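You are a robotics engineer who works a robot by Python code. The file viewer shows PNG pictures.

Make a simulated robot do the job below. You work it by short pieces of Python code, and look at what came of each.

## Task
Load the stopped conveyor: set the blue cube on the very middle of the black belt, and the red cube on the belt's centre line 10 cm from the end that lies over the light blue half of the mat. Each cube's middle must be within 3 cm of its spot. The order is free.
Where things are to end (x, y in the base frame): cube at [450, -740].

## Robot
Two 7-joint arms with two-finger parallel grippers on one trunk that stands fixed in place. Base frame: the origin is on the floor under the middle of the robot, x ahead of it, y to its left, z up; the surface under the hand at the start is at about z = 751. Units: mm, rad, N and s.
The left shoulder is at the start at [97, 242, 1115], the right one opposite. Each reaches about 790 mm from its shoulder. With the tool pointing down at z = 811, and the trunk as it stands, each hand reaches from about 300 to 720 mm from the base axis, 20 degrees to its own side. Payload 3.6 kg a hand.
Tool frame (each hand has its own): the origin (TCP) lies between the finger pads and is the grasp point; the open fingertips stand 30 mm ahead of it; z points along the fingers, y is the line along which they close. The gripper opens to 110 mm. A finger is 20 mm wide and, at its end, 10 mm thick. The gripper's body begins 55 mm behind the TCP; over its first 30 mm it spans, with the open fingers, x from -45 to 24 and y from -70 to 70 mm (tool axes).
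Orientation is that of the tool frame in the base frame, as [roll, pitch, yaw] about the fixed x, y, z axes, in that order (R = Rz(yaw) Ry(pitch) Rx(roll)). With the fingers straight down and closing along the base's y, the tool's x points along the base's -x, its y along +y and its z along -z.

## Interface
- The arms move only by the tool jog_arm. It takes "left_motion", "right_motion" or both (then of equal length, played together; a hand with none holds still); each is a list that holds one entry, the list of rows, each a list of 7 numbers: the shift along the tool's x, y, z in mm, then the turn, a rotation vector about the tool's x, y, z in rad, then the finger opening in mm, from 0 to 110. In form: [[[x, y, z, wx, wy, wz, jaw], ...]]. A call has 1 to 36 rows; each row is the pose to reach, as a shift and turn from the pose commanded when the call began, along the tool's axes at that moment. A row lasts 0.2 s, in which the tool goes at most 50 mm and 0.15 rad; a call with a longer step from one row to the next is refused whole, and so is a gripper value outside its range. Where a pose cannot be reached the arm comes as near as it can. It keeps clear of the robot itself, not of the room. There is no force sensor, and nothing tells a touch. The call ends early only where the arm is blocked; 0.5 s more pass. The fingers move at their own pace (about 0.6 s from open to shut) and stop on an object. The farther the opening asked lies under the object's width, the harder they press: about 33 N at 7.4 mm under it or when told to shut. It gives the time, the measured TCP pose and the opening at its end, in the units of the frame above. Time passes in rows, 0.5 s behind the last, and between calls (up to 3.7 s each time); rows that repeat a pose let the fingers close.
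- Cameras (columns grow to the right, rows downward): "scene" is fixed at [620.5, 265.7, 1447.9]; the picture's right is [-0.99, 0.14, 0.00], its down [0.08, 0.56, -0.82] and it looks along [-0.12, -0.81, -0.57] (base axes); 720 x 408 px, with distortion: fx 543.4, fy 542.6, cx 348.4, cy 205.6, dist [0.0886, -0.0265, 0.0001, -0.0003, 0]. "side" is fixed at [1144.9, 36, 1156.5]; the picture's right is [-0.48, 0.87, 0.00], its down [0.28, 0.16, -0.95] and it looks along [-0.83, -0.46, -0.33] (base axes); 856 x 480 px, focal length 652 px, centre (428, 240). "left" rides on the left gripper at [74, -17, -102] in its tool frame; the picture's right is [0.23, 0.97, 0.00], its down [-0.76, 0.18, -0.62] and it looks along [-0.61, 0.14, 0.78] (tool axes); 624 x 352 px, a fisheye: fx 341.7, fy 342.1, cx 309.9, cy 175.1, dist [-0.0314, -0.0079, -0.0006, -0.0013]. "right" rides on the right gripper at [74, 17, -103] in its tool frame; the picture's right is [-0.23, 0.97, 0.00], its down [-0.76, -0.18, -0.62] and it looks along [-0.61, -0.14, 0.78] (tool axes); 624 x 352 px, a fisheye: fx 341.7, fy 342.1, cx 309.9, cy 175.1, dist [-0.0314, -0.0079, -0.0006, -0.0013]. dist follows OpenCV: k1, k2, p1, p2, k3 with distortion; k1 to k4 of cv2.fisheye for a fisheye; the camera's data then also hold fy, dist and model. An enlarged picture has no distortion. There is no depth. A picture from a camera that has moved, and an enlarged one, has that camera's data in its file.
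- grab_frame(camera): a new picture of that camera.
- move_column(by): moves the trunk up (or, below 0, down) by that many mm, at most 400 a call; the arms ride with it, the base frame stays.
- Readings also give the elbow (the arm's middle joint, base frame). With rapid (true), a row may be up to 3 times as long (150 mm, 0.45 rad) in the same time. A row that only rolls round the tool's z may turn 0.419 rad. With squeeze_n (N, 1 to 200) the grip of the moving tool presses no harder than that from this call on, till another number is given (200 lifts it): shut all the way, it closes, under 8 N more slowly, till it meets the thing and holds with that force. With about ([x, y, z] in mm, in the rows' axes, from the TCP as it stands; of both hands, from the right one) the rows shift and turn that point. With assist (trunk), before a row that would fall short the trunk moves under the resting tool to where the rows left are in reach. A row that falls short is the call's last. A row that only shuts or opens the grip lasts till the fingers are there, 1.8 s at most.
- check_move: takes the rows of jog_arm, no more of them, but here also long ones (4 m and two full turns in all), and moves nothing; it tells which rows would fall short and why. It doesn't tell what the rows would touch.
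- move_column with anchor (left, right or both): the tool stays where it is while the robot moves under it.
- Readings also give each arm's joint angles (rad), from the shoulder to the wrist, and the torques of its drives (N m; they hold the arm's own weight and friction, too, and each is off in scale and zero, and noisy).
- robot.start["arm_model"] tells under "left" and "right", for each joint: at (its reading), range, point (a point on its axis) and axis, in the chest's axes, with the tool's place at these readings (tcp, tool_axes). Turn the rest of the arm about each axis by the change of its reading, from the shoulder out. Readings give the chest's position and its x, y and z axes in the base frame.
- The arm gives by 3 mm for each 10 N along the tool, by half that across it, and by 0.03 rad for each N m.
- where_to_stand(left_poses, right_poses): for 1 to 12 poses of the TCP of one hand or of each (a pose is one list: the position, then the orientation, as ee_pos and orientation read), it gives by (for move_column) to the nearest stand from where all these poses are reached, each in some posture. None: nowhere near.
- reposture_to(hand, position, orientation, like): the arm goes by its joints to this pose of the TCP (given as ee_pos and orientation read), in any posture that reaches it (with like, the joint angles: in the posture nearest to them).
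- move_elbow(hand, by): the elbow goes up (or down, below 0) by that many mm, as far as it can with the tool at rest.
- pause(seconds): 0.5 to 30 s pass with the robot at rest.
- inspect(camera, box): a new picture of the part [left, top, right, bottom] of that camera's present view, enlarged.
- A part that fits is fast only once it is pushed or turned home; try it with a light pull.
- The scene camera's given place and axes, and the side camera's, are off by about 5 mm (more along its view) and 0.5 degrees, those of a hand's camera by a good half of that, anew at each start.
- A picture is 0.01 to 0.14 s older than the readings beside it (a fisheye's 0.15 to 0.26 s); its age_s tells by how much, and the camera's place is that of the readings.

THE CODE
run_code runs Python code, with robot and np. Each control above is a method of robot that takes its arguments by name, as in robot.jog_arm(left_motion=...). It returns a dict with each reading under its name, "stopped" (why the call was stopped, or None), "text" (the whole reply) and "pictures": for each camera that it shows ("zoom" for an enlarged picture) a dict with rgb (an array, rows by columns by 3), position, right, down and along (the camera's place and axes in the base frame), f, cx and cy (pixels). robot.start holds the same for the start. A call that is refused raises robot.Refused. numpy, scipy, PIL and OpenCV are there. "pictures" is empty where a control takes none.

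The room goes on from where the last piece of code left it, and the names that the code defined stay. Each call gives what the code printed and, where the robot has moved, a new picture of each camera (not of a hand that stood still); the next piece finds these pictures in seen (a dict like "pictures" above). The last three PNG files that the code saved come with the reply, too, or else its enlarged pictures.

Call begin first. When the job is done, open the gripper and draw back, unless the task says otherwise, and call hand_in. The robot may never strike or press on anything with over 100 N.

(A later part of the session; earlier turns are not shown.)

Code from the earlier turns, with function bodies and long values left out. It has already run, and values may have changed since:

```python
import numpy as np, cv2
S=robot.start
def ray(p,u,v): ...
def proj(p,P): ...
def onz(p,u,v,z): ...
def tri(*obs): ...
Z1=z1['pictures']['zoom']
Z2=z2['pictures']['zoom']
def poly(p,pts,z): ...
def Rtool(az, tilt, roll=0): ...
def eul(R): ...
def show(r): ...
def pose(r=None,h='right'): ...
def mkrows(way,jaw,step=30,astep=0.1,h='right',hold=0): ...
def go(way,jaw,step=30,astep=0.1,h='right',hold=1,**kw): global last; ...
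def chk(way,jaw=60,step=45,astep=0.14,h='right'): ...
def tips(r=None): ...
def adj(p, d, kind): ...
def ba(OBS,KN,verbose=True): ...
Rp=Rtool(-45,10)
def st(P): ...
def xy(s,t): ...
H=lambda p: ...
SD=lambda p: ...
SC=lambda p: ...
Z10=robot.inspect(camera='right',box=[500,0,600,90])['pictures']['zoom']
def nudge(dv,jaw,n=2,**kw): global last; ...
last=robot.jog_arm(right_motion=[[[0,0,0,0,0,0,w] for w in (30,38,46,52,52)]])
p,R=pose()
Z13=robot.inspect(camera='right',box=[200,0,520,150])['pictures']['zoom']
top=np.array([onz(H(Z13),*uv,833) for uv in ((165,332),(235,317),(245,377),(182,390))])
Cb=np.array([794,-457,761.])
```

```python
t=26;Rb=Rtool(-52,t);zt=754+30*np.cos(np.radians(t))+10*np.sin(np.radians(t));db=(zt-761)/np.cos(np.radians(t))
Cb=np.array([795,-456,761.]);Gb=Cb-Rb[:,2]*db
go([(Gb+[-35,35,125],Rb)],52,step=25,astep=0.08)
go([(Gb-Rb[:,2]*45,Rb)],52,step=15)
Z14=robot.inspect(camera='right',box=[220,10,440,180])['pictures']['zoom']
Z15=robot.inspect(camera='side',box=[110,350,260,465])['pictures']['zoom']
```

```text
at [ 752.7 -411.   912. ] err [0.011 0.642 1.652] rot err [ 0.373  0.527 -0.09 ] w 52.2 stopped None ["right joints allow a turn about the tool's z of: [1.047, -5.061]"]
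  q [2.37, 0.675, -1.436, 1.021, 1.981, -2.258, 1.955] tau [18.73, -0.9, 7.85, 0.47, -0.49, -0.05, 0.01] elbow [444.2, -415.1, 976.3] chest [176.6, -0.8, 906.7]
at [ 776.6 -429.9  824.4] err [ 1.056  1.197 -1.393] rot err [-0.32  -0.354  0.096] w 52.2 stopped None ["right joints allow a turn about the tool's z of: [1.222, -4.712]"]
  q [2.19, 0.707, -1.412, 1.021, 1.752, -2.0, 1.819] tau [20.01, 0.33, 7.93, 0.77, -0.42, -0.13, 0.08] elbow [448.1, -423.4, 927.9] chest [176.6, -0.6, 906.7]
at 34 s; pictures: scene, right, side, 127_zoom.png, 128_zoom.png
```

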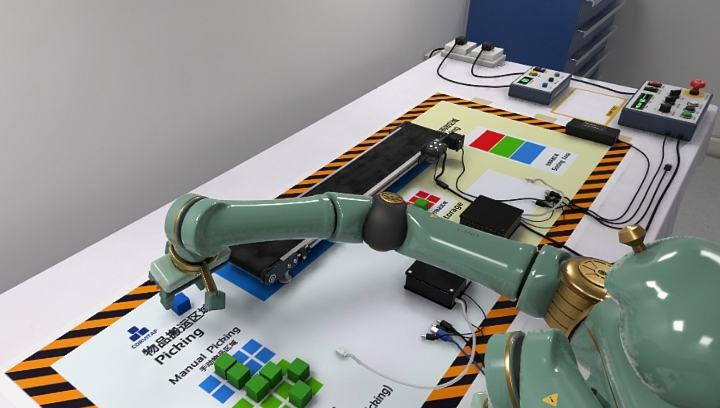

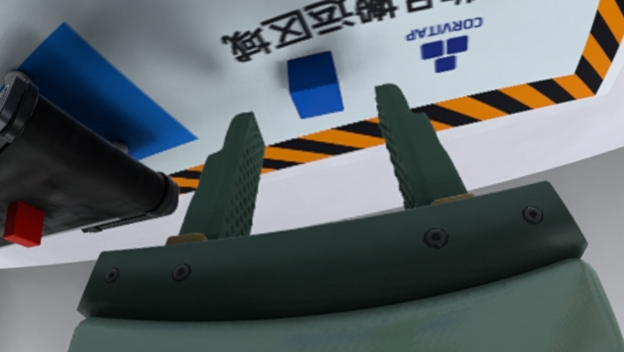

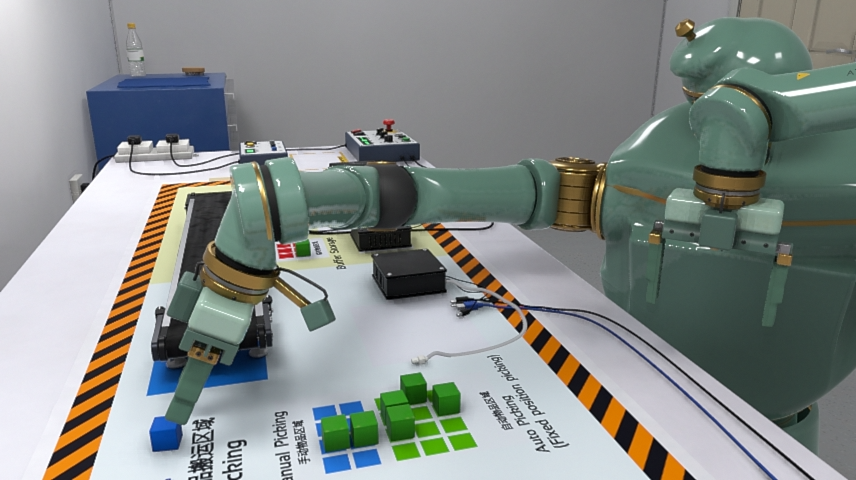

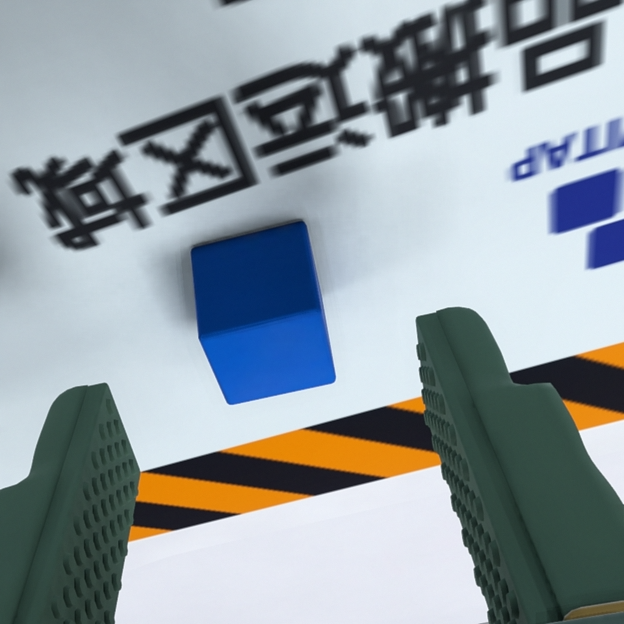

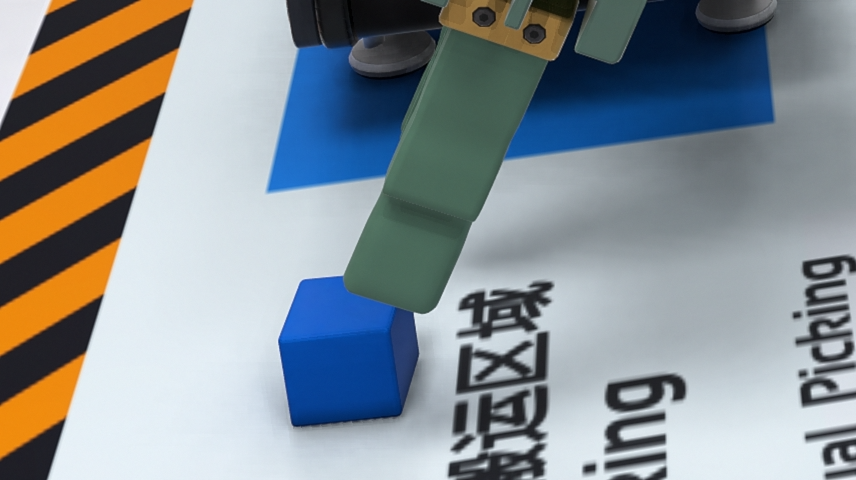

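```python
pts=[(198,338),(323,308),(336,382),(228,405)]
poly(H(Z14),pts,773.3)
BP=np.array([tri((H(Z14),*a),(SD(Z15),*b))[0] for a,b in zip(pts[1:],[(390,333),(278,340),(301,279)])]);print(BP)
print(onz(H(Z14),191,249,748.5),onz(H(Z14),305,219,748.5))
c=np.mean([onz(H(Z14),*uv,773.3) for uv in pts],0)
Cb=np.array([c[0],c[1],761.]);Gb=Cb-Rb[:,2]*db;print(Gb)
assert np.linalg.norm(Cb[:2]-[795,-456])<6
go([(Gb-Rb[:,2]*1.5,Rb)],48,step=8)
print(tips()[:,2])
Z15=robot.inspect(camera='side',box=[110,370,230,465])['pictures']['zoom']
```

```text
[ 795.257 -455.981  773.3  ] [25.415 24.981 24.678 24.474] [  39.411  -52.509 -141.734  129.189]
[[ 797.3 -437.9  773.1]
 [ 812.4 -457.6  773.4]
 [ 793.2 -473.1  773.3]]
[ 778.587 -455.057  748.5  ] [ 797.72  -439.133  748.5  ]
[ 787.946 -446.624  785.348]
at [ 787.5 -446.4  787.7] err [-0.041 -0.295  1.004] rot err [ 0.258 -0.165 -0.147] w 48.1 stopped None ["right joints allow a turn about the tool's z of: [1.222, -4.712]"]
  q [2.119, 0.696, -1.4, 0.937, 1.665, -1.871, 1.709] tau [20.08, 0.82, 7.3, 0.94, -0.39, -0.14, 0.07] elbow [449.8, -417.3, 912.3] chest [176.7, -0.6, 906.7]
[756.225 764.96  764.91  756.174 756.467 765.202 765.252 756.517]
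at 35 s; pictures: scene, right, side, 131_zoom.png
```

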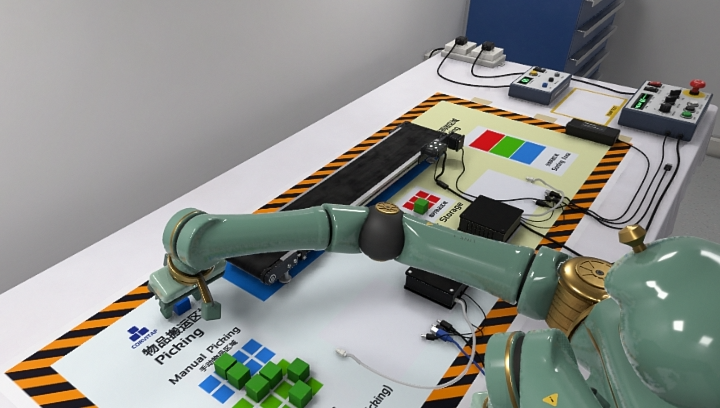

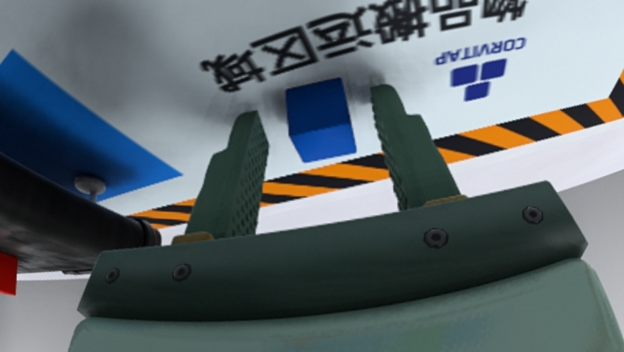

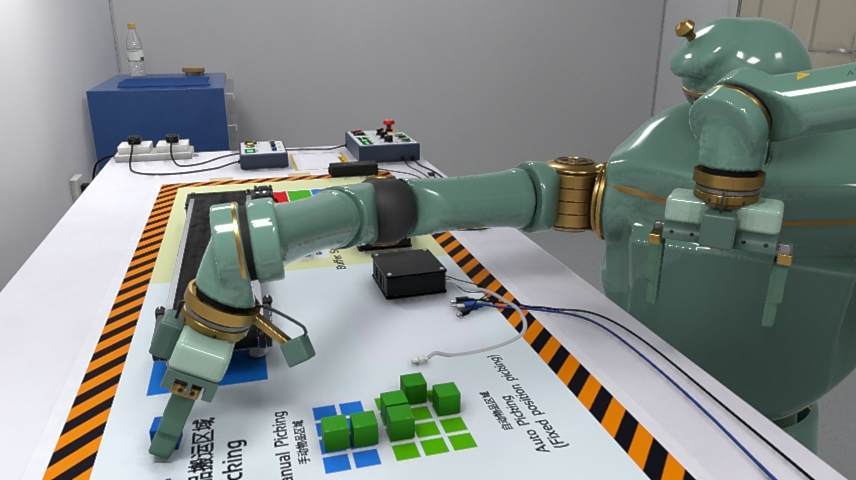

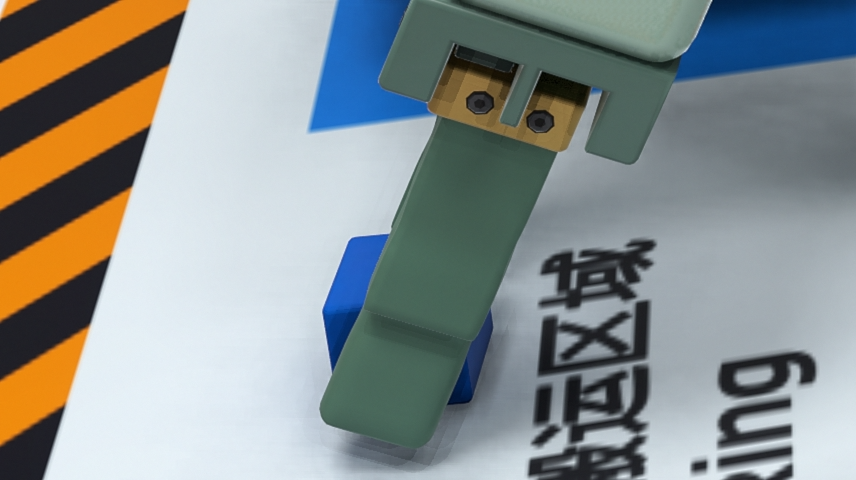

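```python
last=robot.jog_arm(right_motion=[[[0,0,1.5,0,0,0,48],[0,0,3.0,0,0,0,48]]]);print(last['right_ee_pos'],last['right_joint torques'])
last=robot.jog_arm(right_motion=[[[0,0,0,0,0,0,0]]*5],squeeze_n=20);print(last['right_ee_pos'],last['right_width'],last['right_joint torques'])
pg,Rg=pose(); blue_grasp=(pg,Rg); boff=Rg.T@(Cb-pg);print('cube in tool',boff)
go([(pg+[-3,3,45],Rb)],0,step=10)
Z15=robot.inspect(camera='side',box=[110,350,260,465])['pictures']['zoom']
Rq=Rtool(-45,t);Pq=np.r_[np.array([449,-740])-(Rq@boff)[:2],pg[2]+60];print(Pq)
W=[(pg+[-35,35,140],Rb),([600,-560,935],Rq),(Pq+[0,0,85],Rq)]
chk(W+[(Pq,Rq)],jaw=0)
```

```text
[787.7, -448.3, 783.9] [19.52, 0.02, 7.48, 0.64, -0.47, -0.03, 0.02]
[787.3, -449.4, 782.6] 24.3 [19.8, 0.34, 7.45, 0.71, -0.43, -0.08, 0.04]
cube in tool [ 0.318  2.177 23.84 ]
at [ 784.6 -445.7  827.7] err [0.3 0.7 0.1] rot err [-0.201  0.143 -0.002] w 24.3 stopped None ["right joints allow a turn about the tool's z of: [1.222, -4.712]"]
  q [2.187, 0.67, -1.377, 0.899, 1.714, -1.981, 1.719] tau [20.24, 0.23, 7.01, 0.95, -0.51, -0.08, 0.06] elbow [454.3, -415.0, 929.7] chest [176.7, -0.6, 906.7]
[ 440.273 -734.352  842.6  ]
every row is in reach
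at 40 s; pictures: scene, right, side, 136_zoom.png
```

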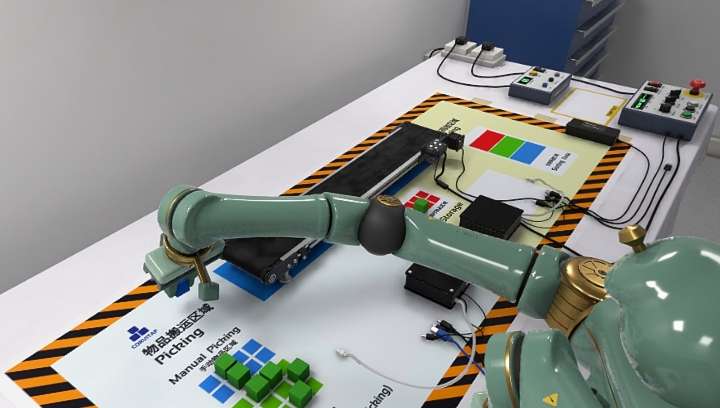

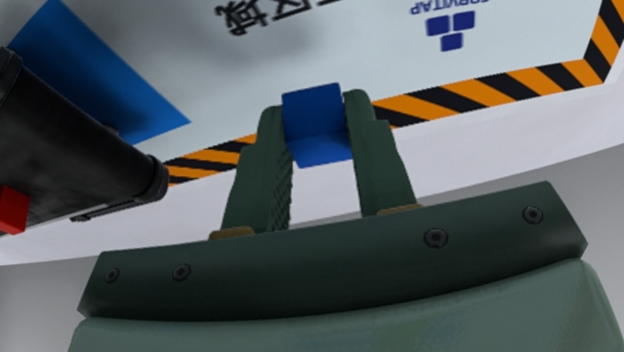

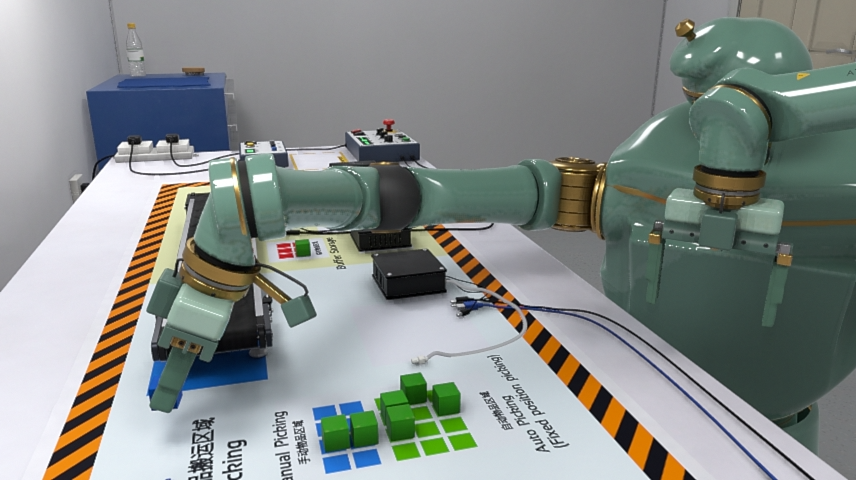

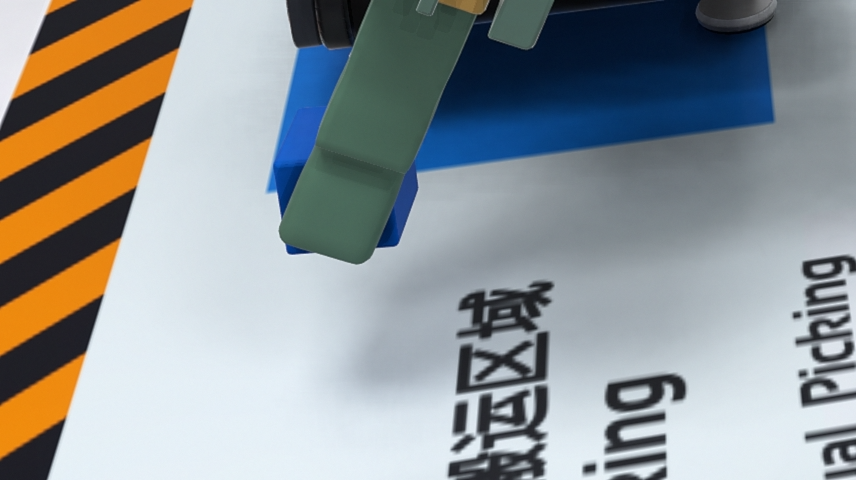

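```python
boff[1]=0
Pq=np.r_[np.array([449,-740])-(Rq@boff)[:2],pg[2]+60]
go([(pg+[-35,35,140],Rb)],0,step=20)
go([([600,-560,935],Rq),(Pq+[0,0,85],Rq)],0,step=25,astep=0.08)
Z16=robot.inspect(camera='right',box=[0,0,624,250])['pictures']['zoom']
V5=robot.grab_frame(camera='right')['pictures']['right']
```

```text
at [ 753.1 -414.9  923.3] err [ 0.8 -0.5  0.7] rot err [0.267 0.104 0.039] w 24.3 stopped None ["right joints allow a turn about the tool's z of: [1.047, -5.061]"]
  q [2.396, 0.668, -1.429, 0.991, 1.984, -2.274, 1.937] tau [19.24, -1.57, 7.56, 0.16, -0.43, -0.16, 0.0] elbow [443.5, -411.7, 977.6] chest [177.8, 0.1, 904.1]
at [ 441.4 -730.8  929.5] err [-0.413  2.013  1.9  ] rot err [ 0.077 -0.257  0.104] w 24.3 stopped None ["right joints allow a turn about the tool's z of: [1.745, -4.189]"]
  q [2.494, 1.628, -1.18, 1.304, 2.047, -2.417, 1.182] tau [4.21, -5.28, 6.66, 1.68, -0.26, 0.16, 0.02] elbow [196.9, -555.6, 909.9] chest [177.6, 0.2, 904.2]
at 46 s; pictures: scene, right, side, 141_zoom.png
```

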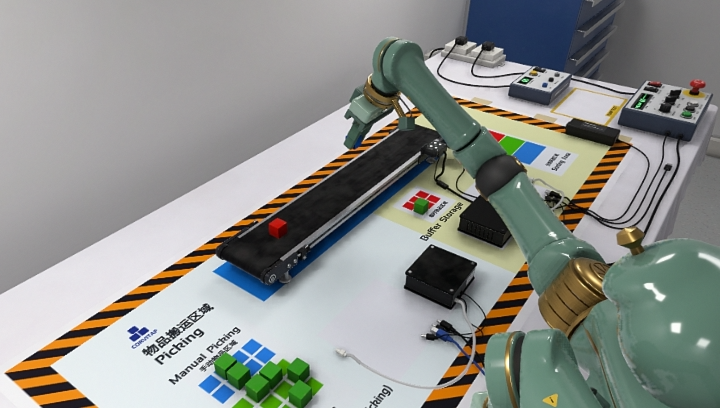

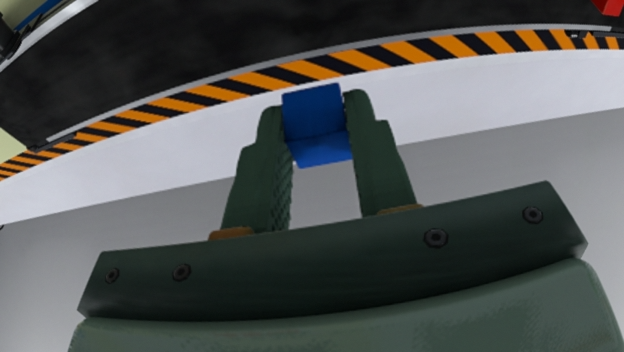

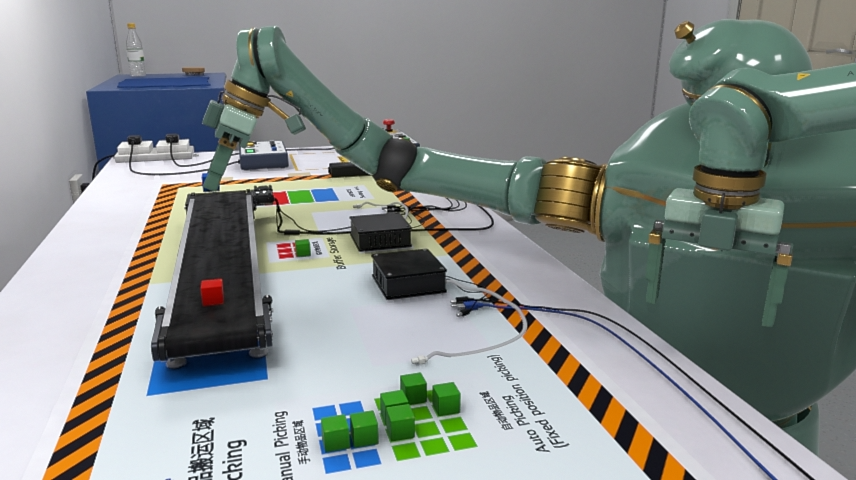

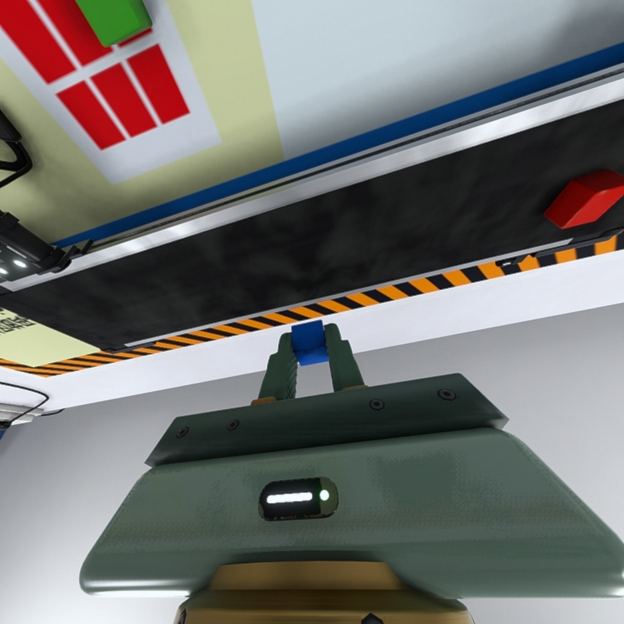

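```python
for nm,uv,z in (('far rail end',(125,345),807),('near rail end',(572,240),807),('far belt end',(103,347),805),('far belt end',(0,308),805),('near edge',(312,197),807),('far edge',(350,291),807)):
    print(nm,st(onz(H(Z16),*uv,z)))
print('target',st([449,-740,0]))
print('box2',tri((SD(seen['side']),411,229),(SC(S['pictures']['scene']),504,233)),[onz(SD(seen['side']),*uv,790) for uv in ((352,216),(400,213),(411,229),(360,233))])
last=robot.move_elbow(hand='right',by=50);print(last['text'])
```

```text
far rail end [-491.948  890.491  807.   ]
near rail end [ 88.155 893.554 807.   ]
far belt end [-527.16   886.078  805.   ]
far belt end [-537.374  799.137  805.   ]
near edge [-183.875  789.07   807.   ]
far edge [-152.65   890.445  807.   ]
target [-205.768  840.75     0.   ]
box2 (array([ 173.4, -539.2,  783.6]), [0.6, 0.6]) [array([ 176.946, -668.533,  790.   ]), array([ 113.969, -599.498,  790.   ]), array([ 188.965, -530.465,  790.   ]), array([ 253.498, -596.93 ,  790.   ])]
t: 47.7
left_ee_pos: [412.9, -11.8, 870.7]
left_orientation: [3.141, -0.003, -3.14]
left_width: 110.2
left_joint angles: [2.871, 0.188, -1.71, 2.005, 2.768, -1.553, 2.112]
left_joint torques: [7.73, 2.92, 4.6, -4.79, 0.27, -0.02, -0.03]
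left_elbow: [416.9, 273.1, 1120.6]
right_ee_pos: [441.7, -731.6, 928.9]
right_orientation: [3.137, 0.456, 2.356]
right_width: 24.3
right_joint angles: [1.435, 1.789, -0.424, 1.309, 2.098, -2.056, 1.021]
right_joint torques: [4.47, 8.65, 9.01, 0.36, -0.2, 0.06, 0.07]
right_elbow: [165.4, -549.2, 954.9]
trunk travel left (down, up): [-20.0, 743.0]
chest position: [175.4, -0.5, 907.8]
chest axes: [[0.8735, 0.0003, -0.4867], [-0.0001, 1.0, 0.0003], [0.4867, -0.0002, 0.8735]]
at 48 s; pictures: scene, side
```

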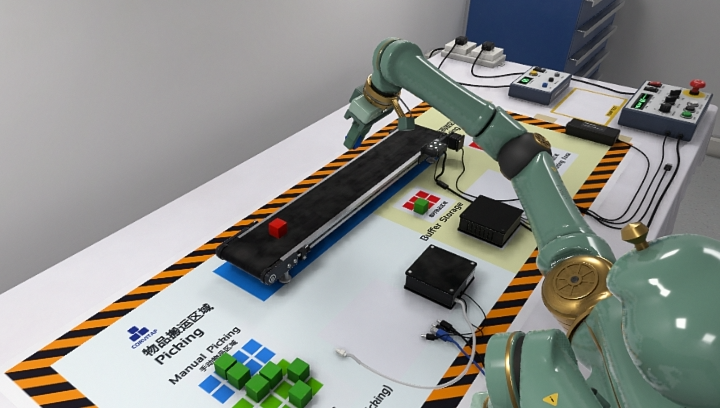

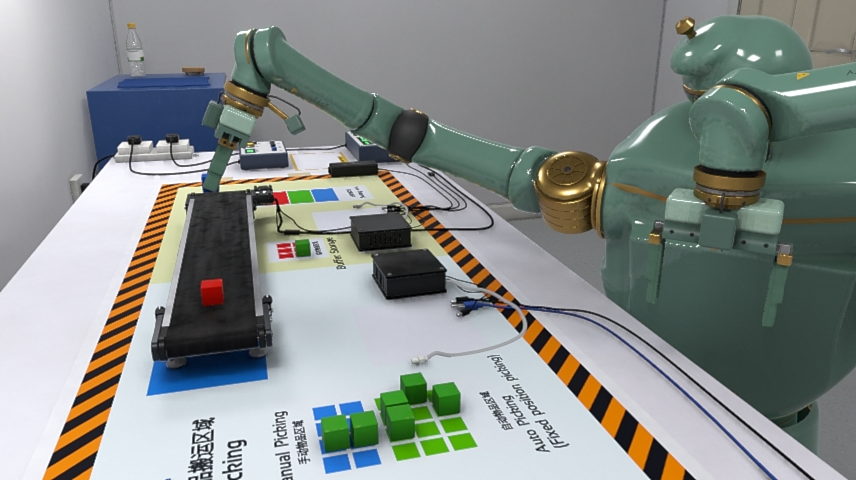

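```python
Pq=np.r_[np.array([450.5,-739])-(Rq@boff)[:2],pg[2]+60]
go([(Pq+[0,0,22],Rq)],0,step=12)
go([(Pq+[0,0,6],Rq)],0,step=4)
Z8=robot.inspect(camera='side',box=[170,200,270,270])['pictures']['zoom']
Z12=robot.inspect(camera='scene',box=[305,140,415,210])['pictures']['zoom']
```

```text
at [ 441.4 -732.5  863.5] err [-1.913 -0.687 -1.1  ] rot err [ 0.159 -0.176  0.104] w 24.3 stopped None ["right joints allow a turn about the tool's z of: [2.793, -4.014]"]
  q [1.557, 1.888, -0.817, 1.431, 2.04, -1.703, 0.915] tau [2.58, 7.11, 10.26, -0.67, -0.3, 0.09, 0.01] elbow [133.6, -546.2, 956.4] chest [175.1, -0.5, 907.9]
at [ 446.  -733.1  848.6] err [ 2.687 -1.287  0.   ] rot err [-0.374  0.032  0.02 ] w 24.3 stopped None ["right joints allow a turn about the tool's z of: [2.793, -4.014]"]
  q [1.56, 1.892, -0.871, 1.454, 2.009, -1.635, 0.904] tau [3.62, 7.67, 9.8, -0.83, -0.28, 0.22, 0.01] elbow [134.7, -545.5, 956.2] chest [175.2, -0.5, 907.9]
at 51 s; pictures: scene, right, side, 148_zoom.png, 149_zoom.png
```

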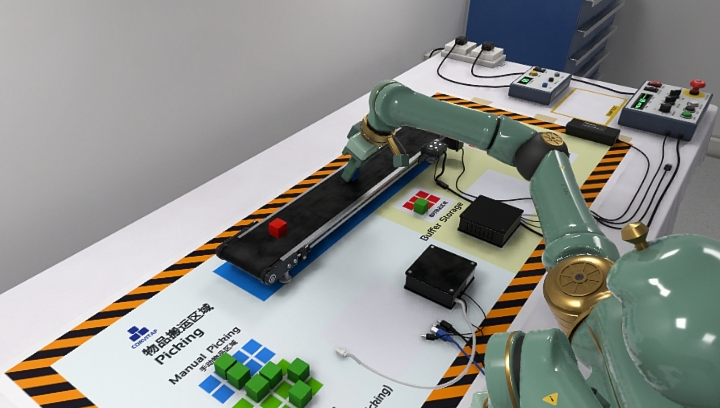

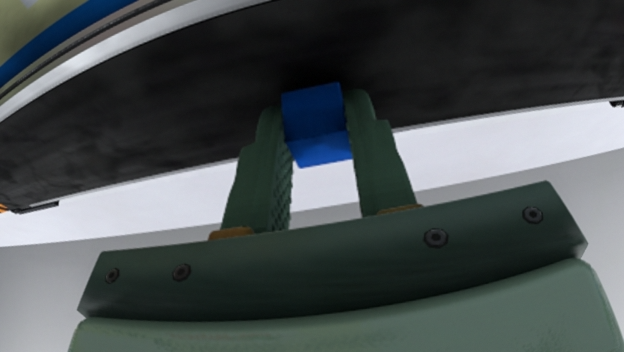

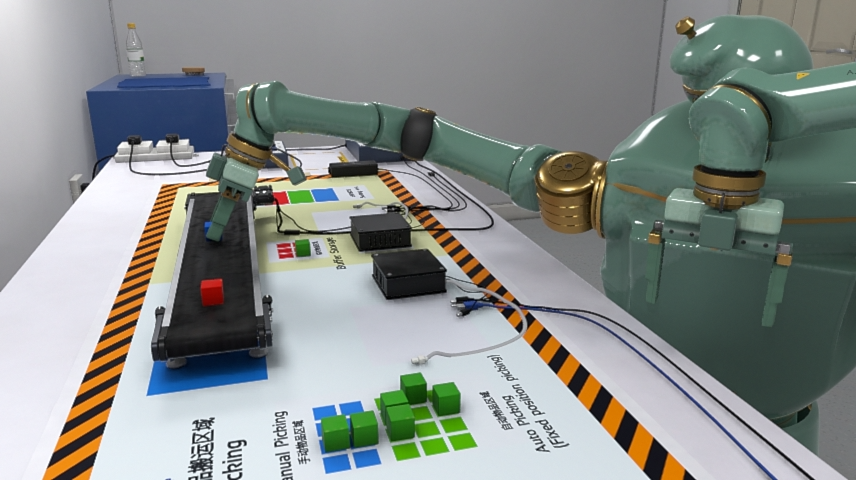

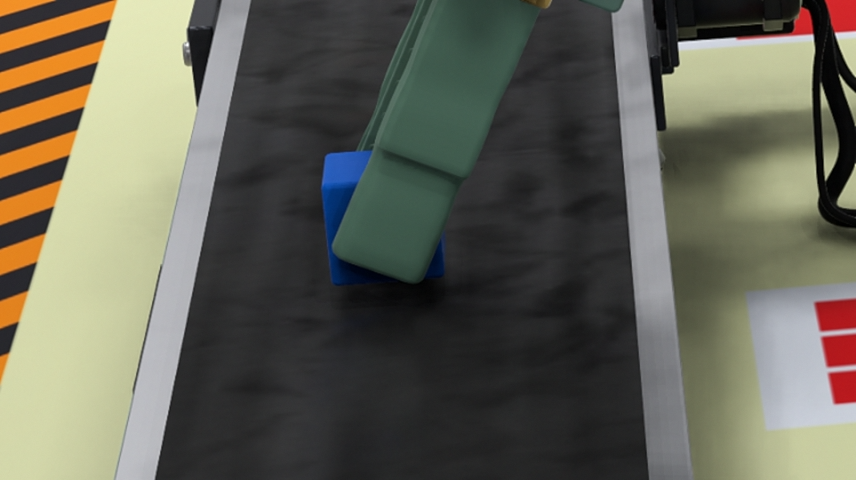

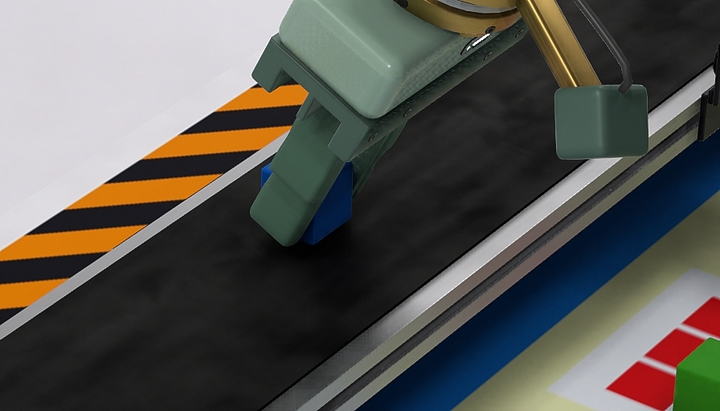

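```python
nudge([-2.5,1.5,-2],0)
for i in range(5):
    nudge([0,0,-1.5],0)
    if last['right_joint torques'][1]<5.5 or last['right_joint torques'][2]<8.3: break
Z8=robot.inspect(camera='side',box=[170,200,270,270])['pictures']['zoom']
```

```text
[443.0, -731.3, 847.2] 24.3 [2.6, 7.24, 10.25, -0.77, -0.19, 0.15, 0.07] None
[441.6, -731.0, 845.4] 24.3 [3.24, 7.8, 10.15, -0.71, -0.21, 0.11, 0.03] None
[442.4, -730.3, 844.7] 24.3 [2.68, 7.46, 9.72, -0.75, -0.28, 0.03, 0.03] None
[442.2, -730.3, 844.5] 24.3 [2.01, 7.1, 7.21, -1.44, -0.58, -0.29, -0.01] None
at 54 s; pictures: scene, right, side, 155_zoom.png
```

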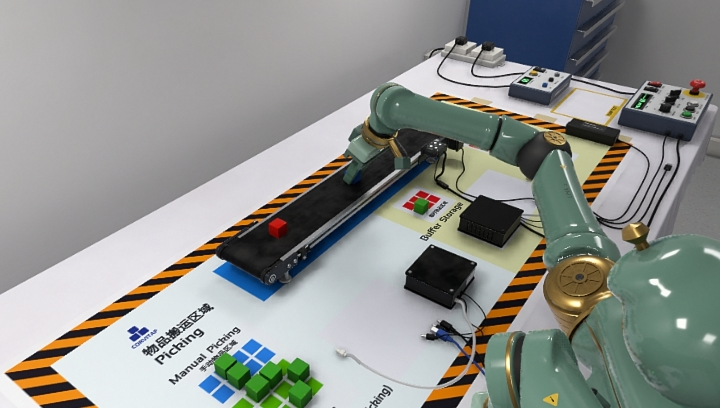

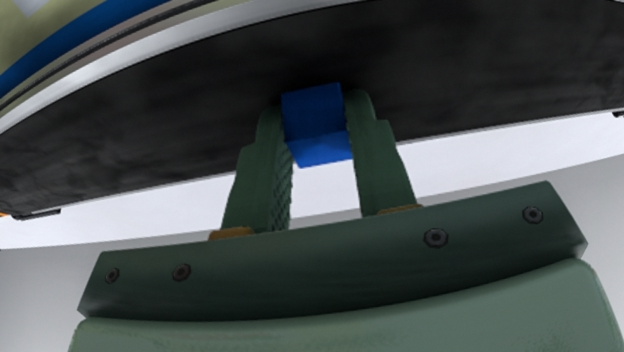

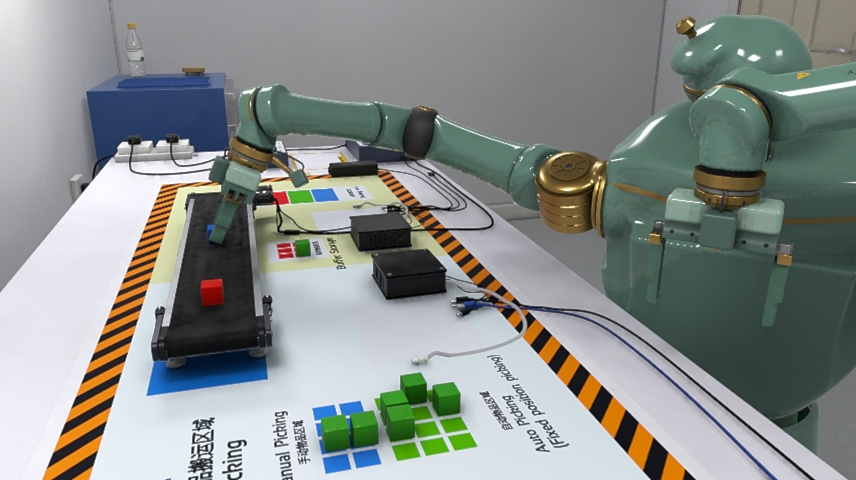

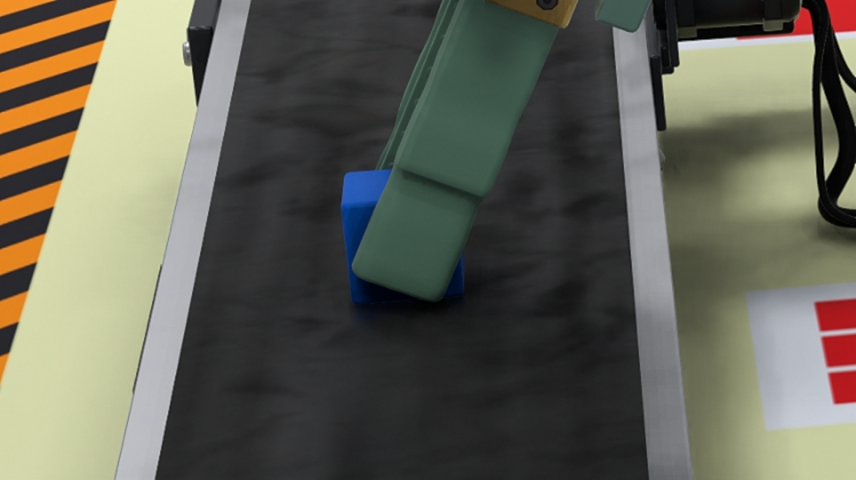

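```python
nudge([0,0,1.2],0)
last=robot.jog_arm(right_motion=[[[0,0,0,0,0,0,w] for w in (30,38,46,54,54)]]);print(last['right_ee_pos'],last['right_width'])
p,R=pose()
go([(p-Rq[:,2]*40,Rq),(p-Rq[:,2]*40+[-25,25,45],Rtool(-45,15))],54,step=12)
Z17=robot.inspect(camera='right',box=[200,0,440,180])['pictures']['zoom']
```

```text
[442.1, -730.5, 844.6] 24.3 [2.25, 6.83, 9.32, -0.68, -0.33, 0.14, 0.04] None
[443.0, -731.0, 843.1] 54.0
at [ 406.3 -693.2  923.7] err [ 0.699  0.401 -0.352] rot err [ 0.177  0.131 -0.117] w 54.0 stopped None ["right joints allow a turn about the tool's z of: [2.443, -4.538]"]
  q [1.269, 1.976, -0.457, 1.375, 2.436, -2.117, 1.103] tau [2.89, 9.92, 8.95, -1.19, -0.2, 0.06, 0.01] elbow [135.5, -536.8, 994.3] chest [176.9, -0.1, 905.2]
at 59 s; pictures: scene, right, side, 160_zoom.png
```

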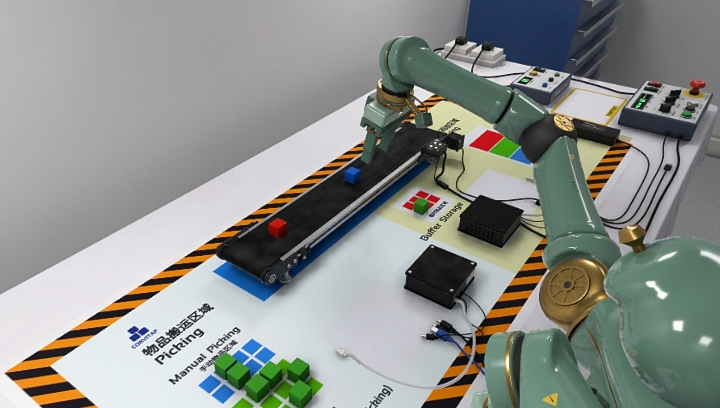

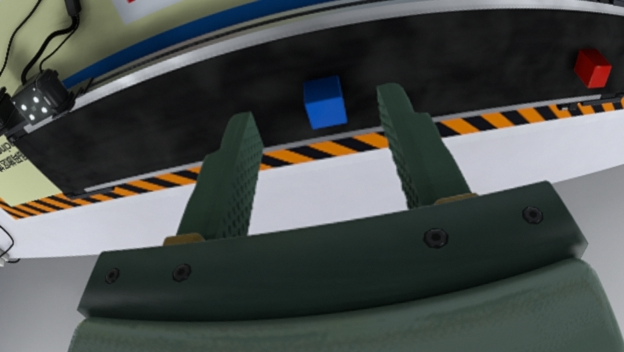

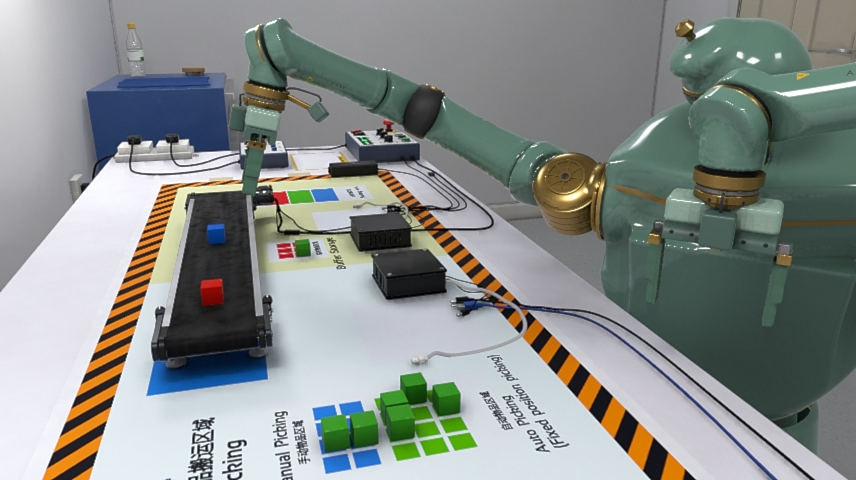

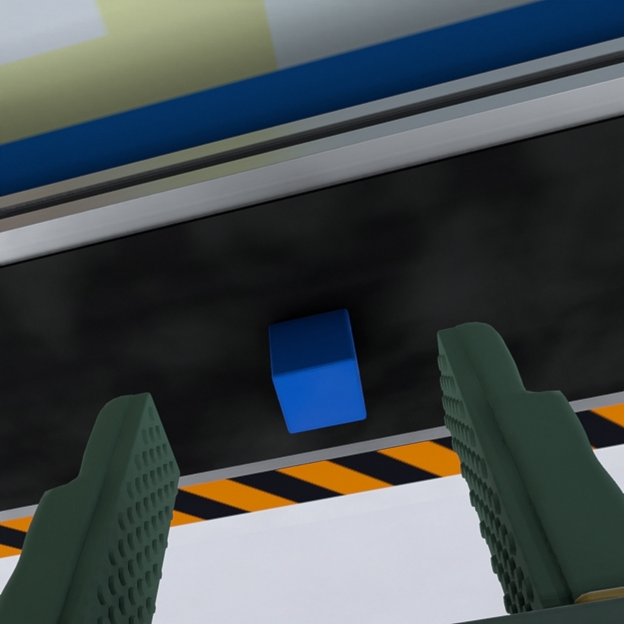

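```python
top=np.array([onz(H(Z17),*uv,833.5) for uv in ((273,376),(356,358),(367,418),(290,434))]).mean(0)
print('blue',top,st(top),'edges',st(onz(H(Z17),312,190,807)),st(onz(H(Z17),320,451,807)))
W=[([420,-560,990],Rtool(-40,15))]
chk(W);go(W,110,step=25)
last=robot.pause(seconds=2)
Z18=robot.inspect(camera='scene',box=[150,110,480,408])['pictures']['zoom']
Z19=robot.inspect(camera='side',box=[120,170,340,400])['pictures']['zoom']
print('pred scene',proj(SC(Z18),[[450,-740,833],[*xy(39.5,840.5),833]]),'pred side',proj(SD(Z19),[[450,-740,833],[*xy(39.5,840.5),833]]))
```

```text
blue [ 449.609 -737.702  833.5  ] [-203.712  839.556  833.5  ] edges [-194.727  789.809  807.   ] [-211.041  890.506  807.   ]
every row is in reach
at [ 419.  -561.5  988.9] err [-1.  -1.5 -1.1] rot err [-0.049  0.251 -0.137] w 109.9 stopped None ["right joints allow a turn about the tool's z of: [2.094, -4.712]"]
  q [1.107, 2.206, -0.222, 1.695, 2.737, -2.112, 1.353] tau [2.88, 8.68, 7.75, -3.13, -0.14, -0.04, 0.01] elbow [115.8, -496.9, 1064.1] chest [176.8, -0.1, 905.1]
pred scene [[408.528  83.637]
 [303.222 158.58 ]] pred side [[395.966 119.242]
 [388.215 240.841]]
at 63 s; pictures: scene, right, side, 165_zoom.png, 166_zoom.png
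```

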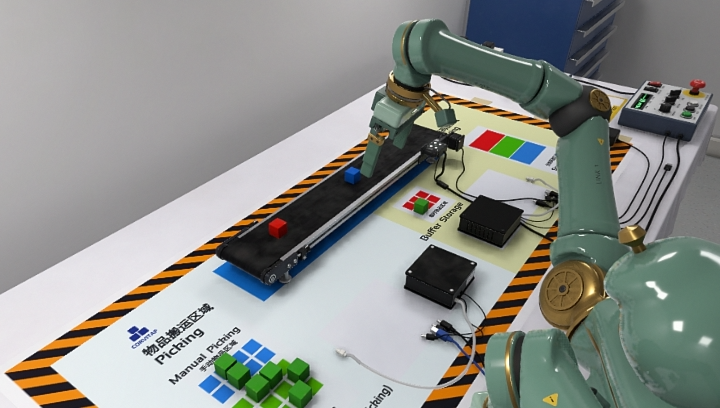

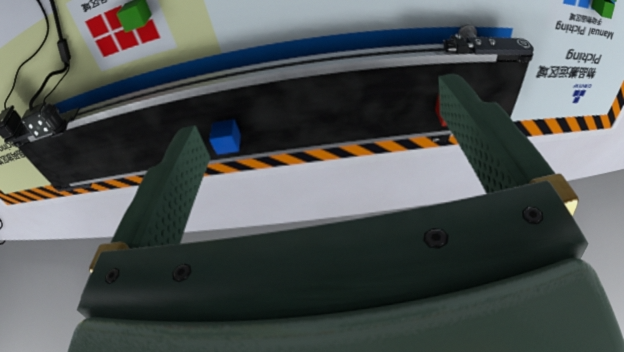

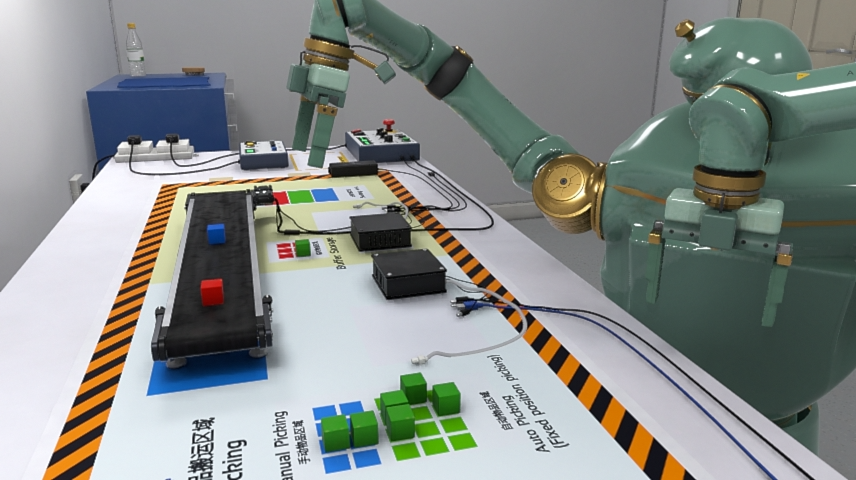

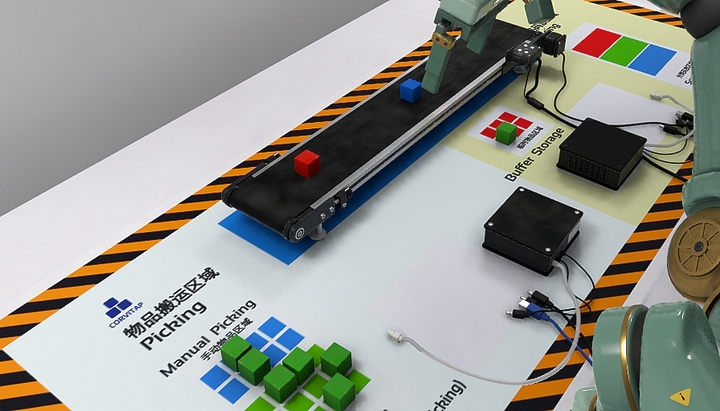

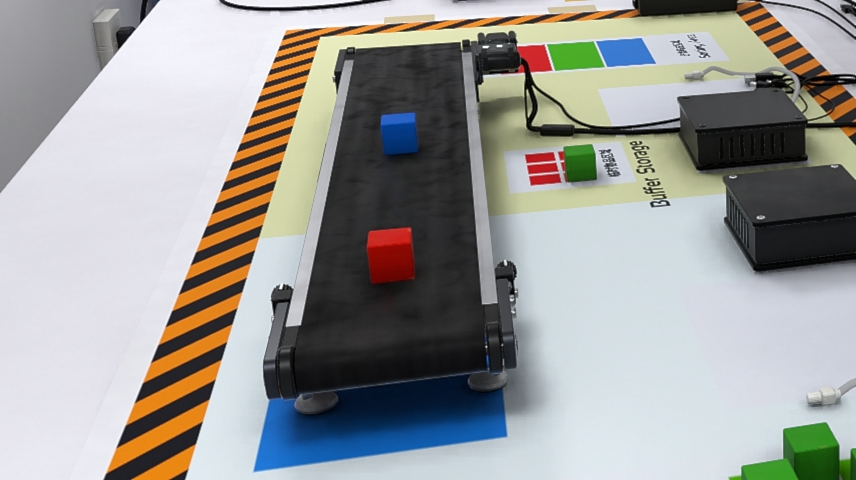

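Request:
hand_in()

```text
Handed in.
```

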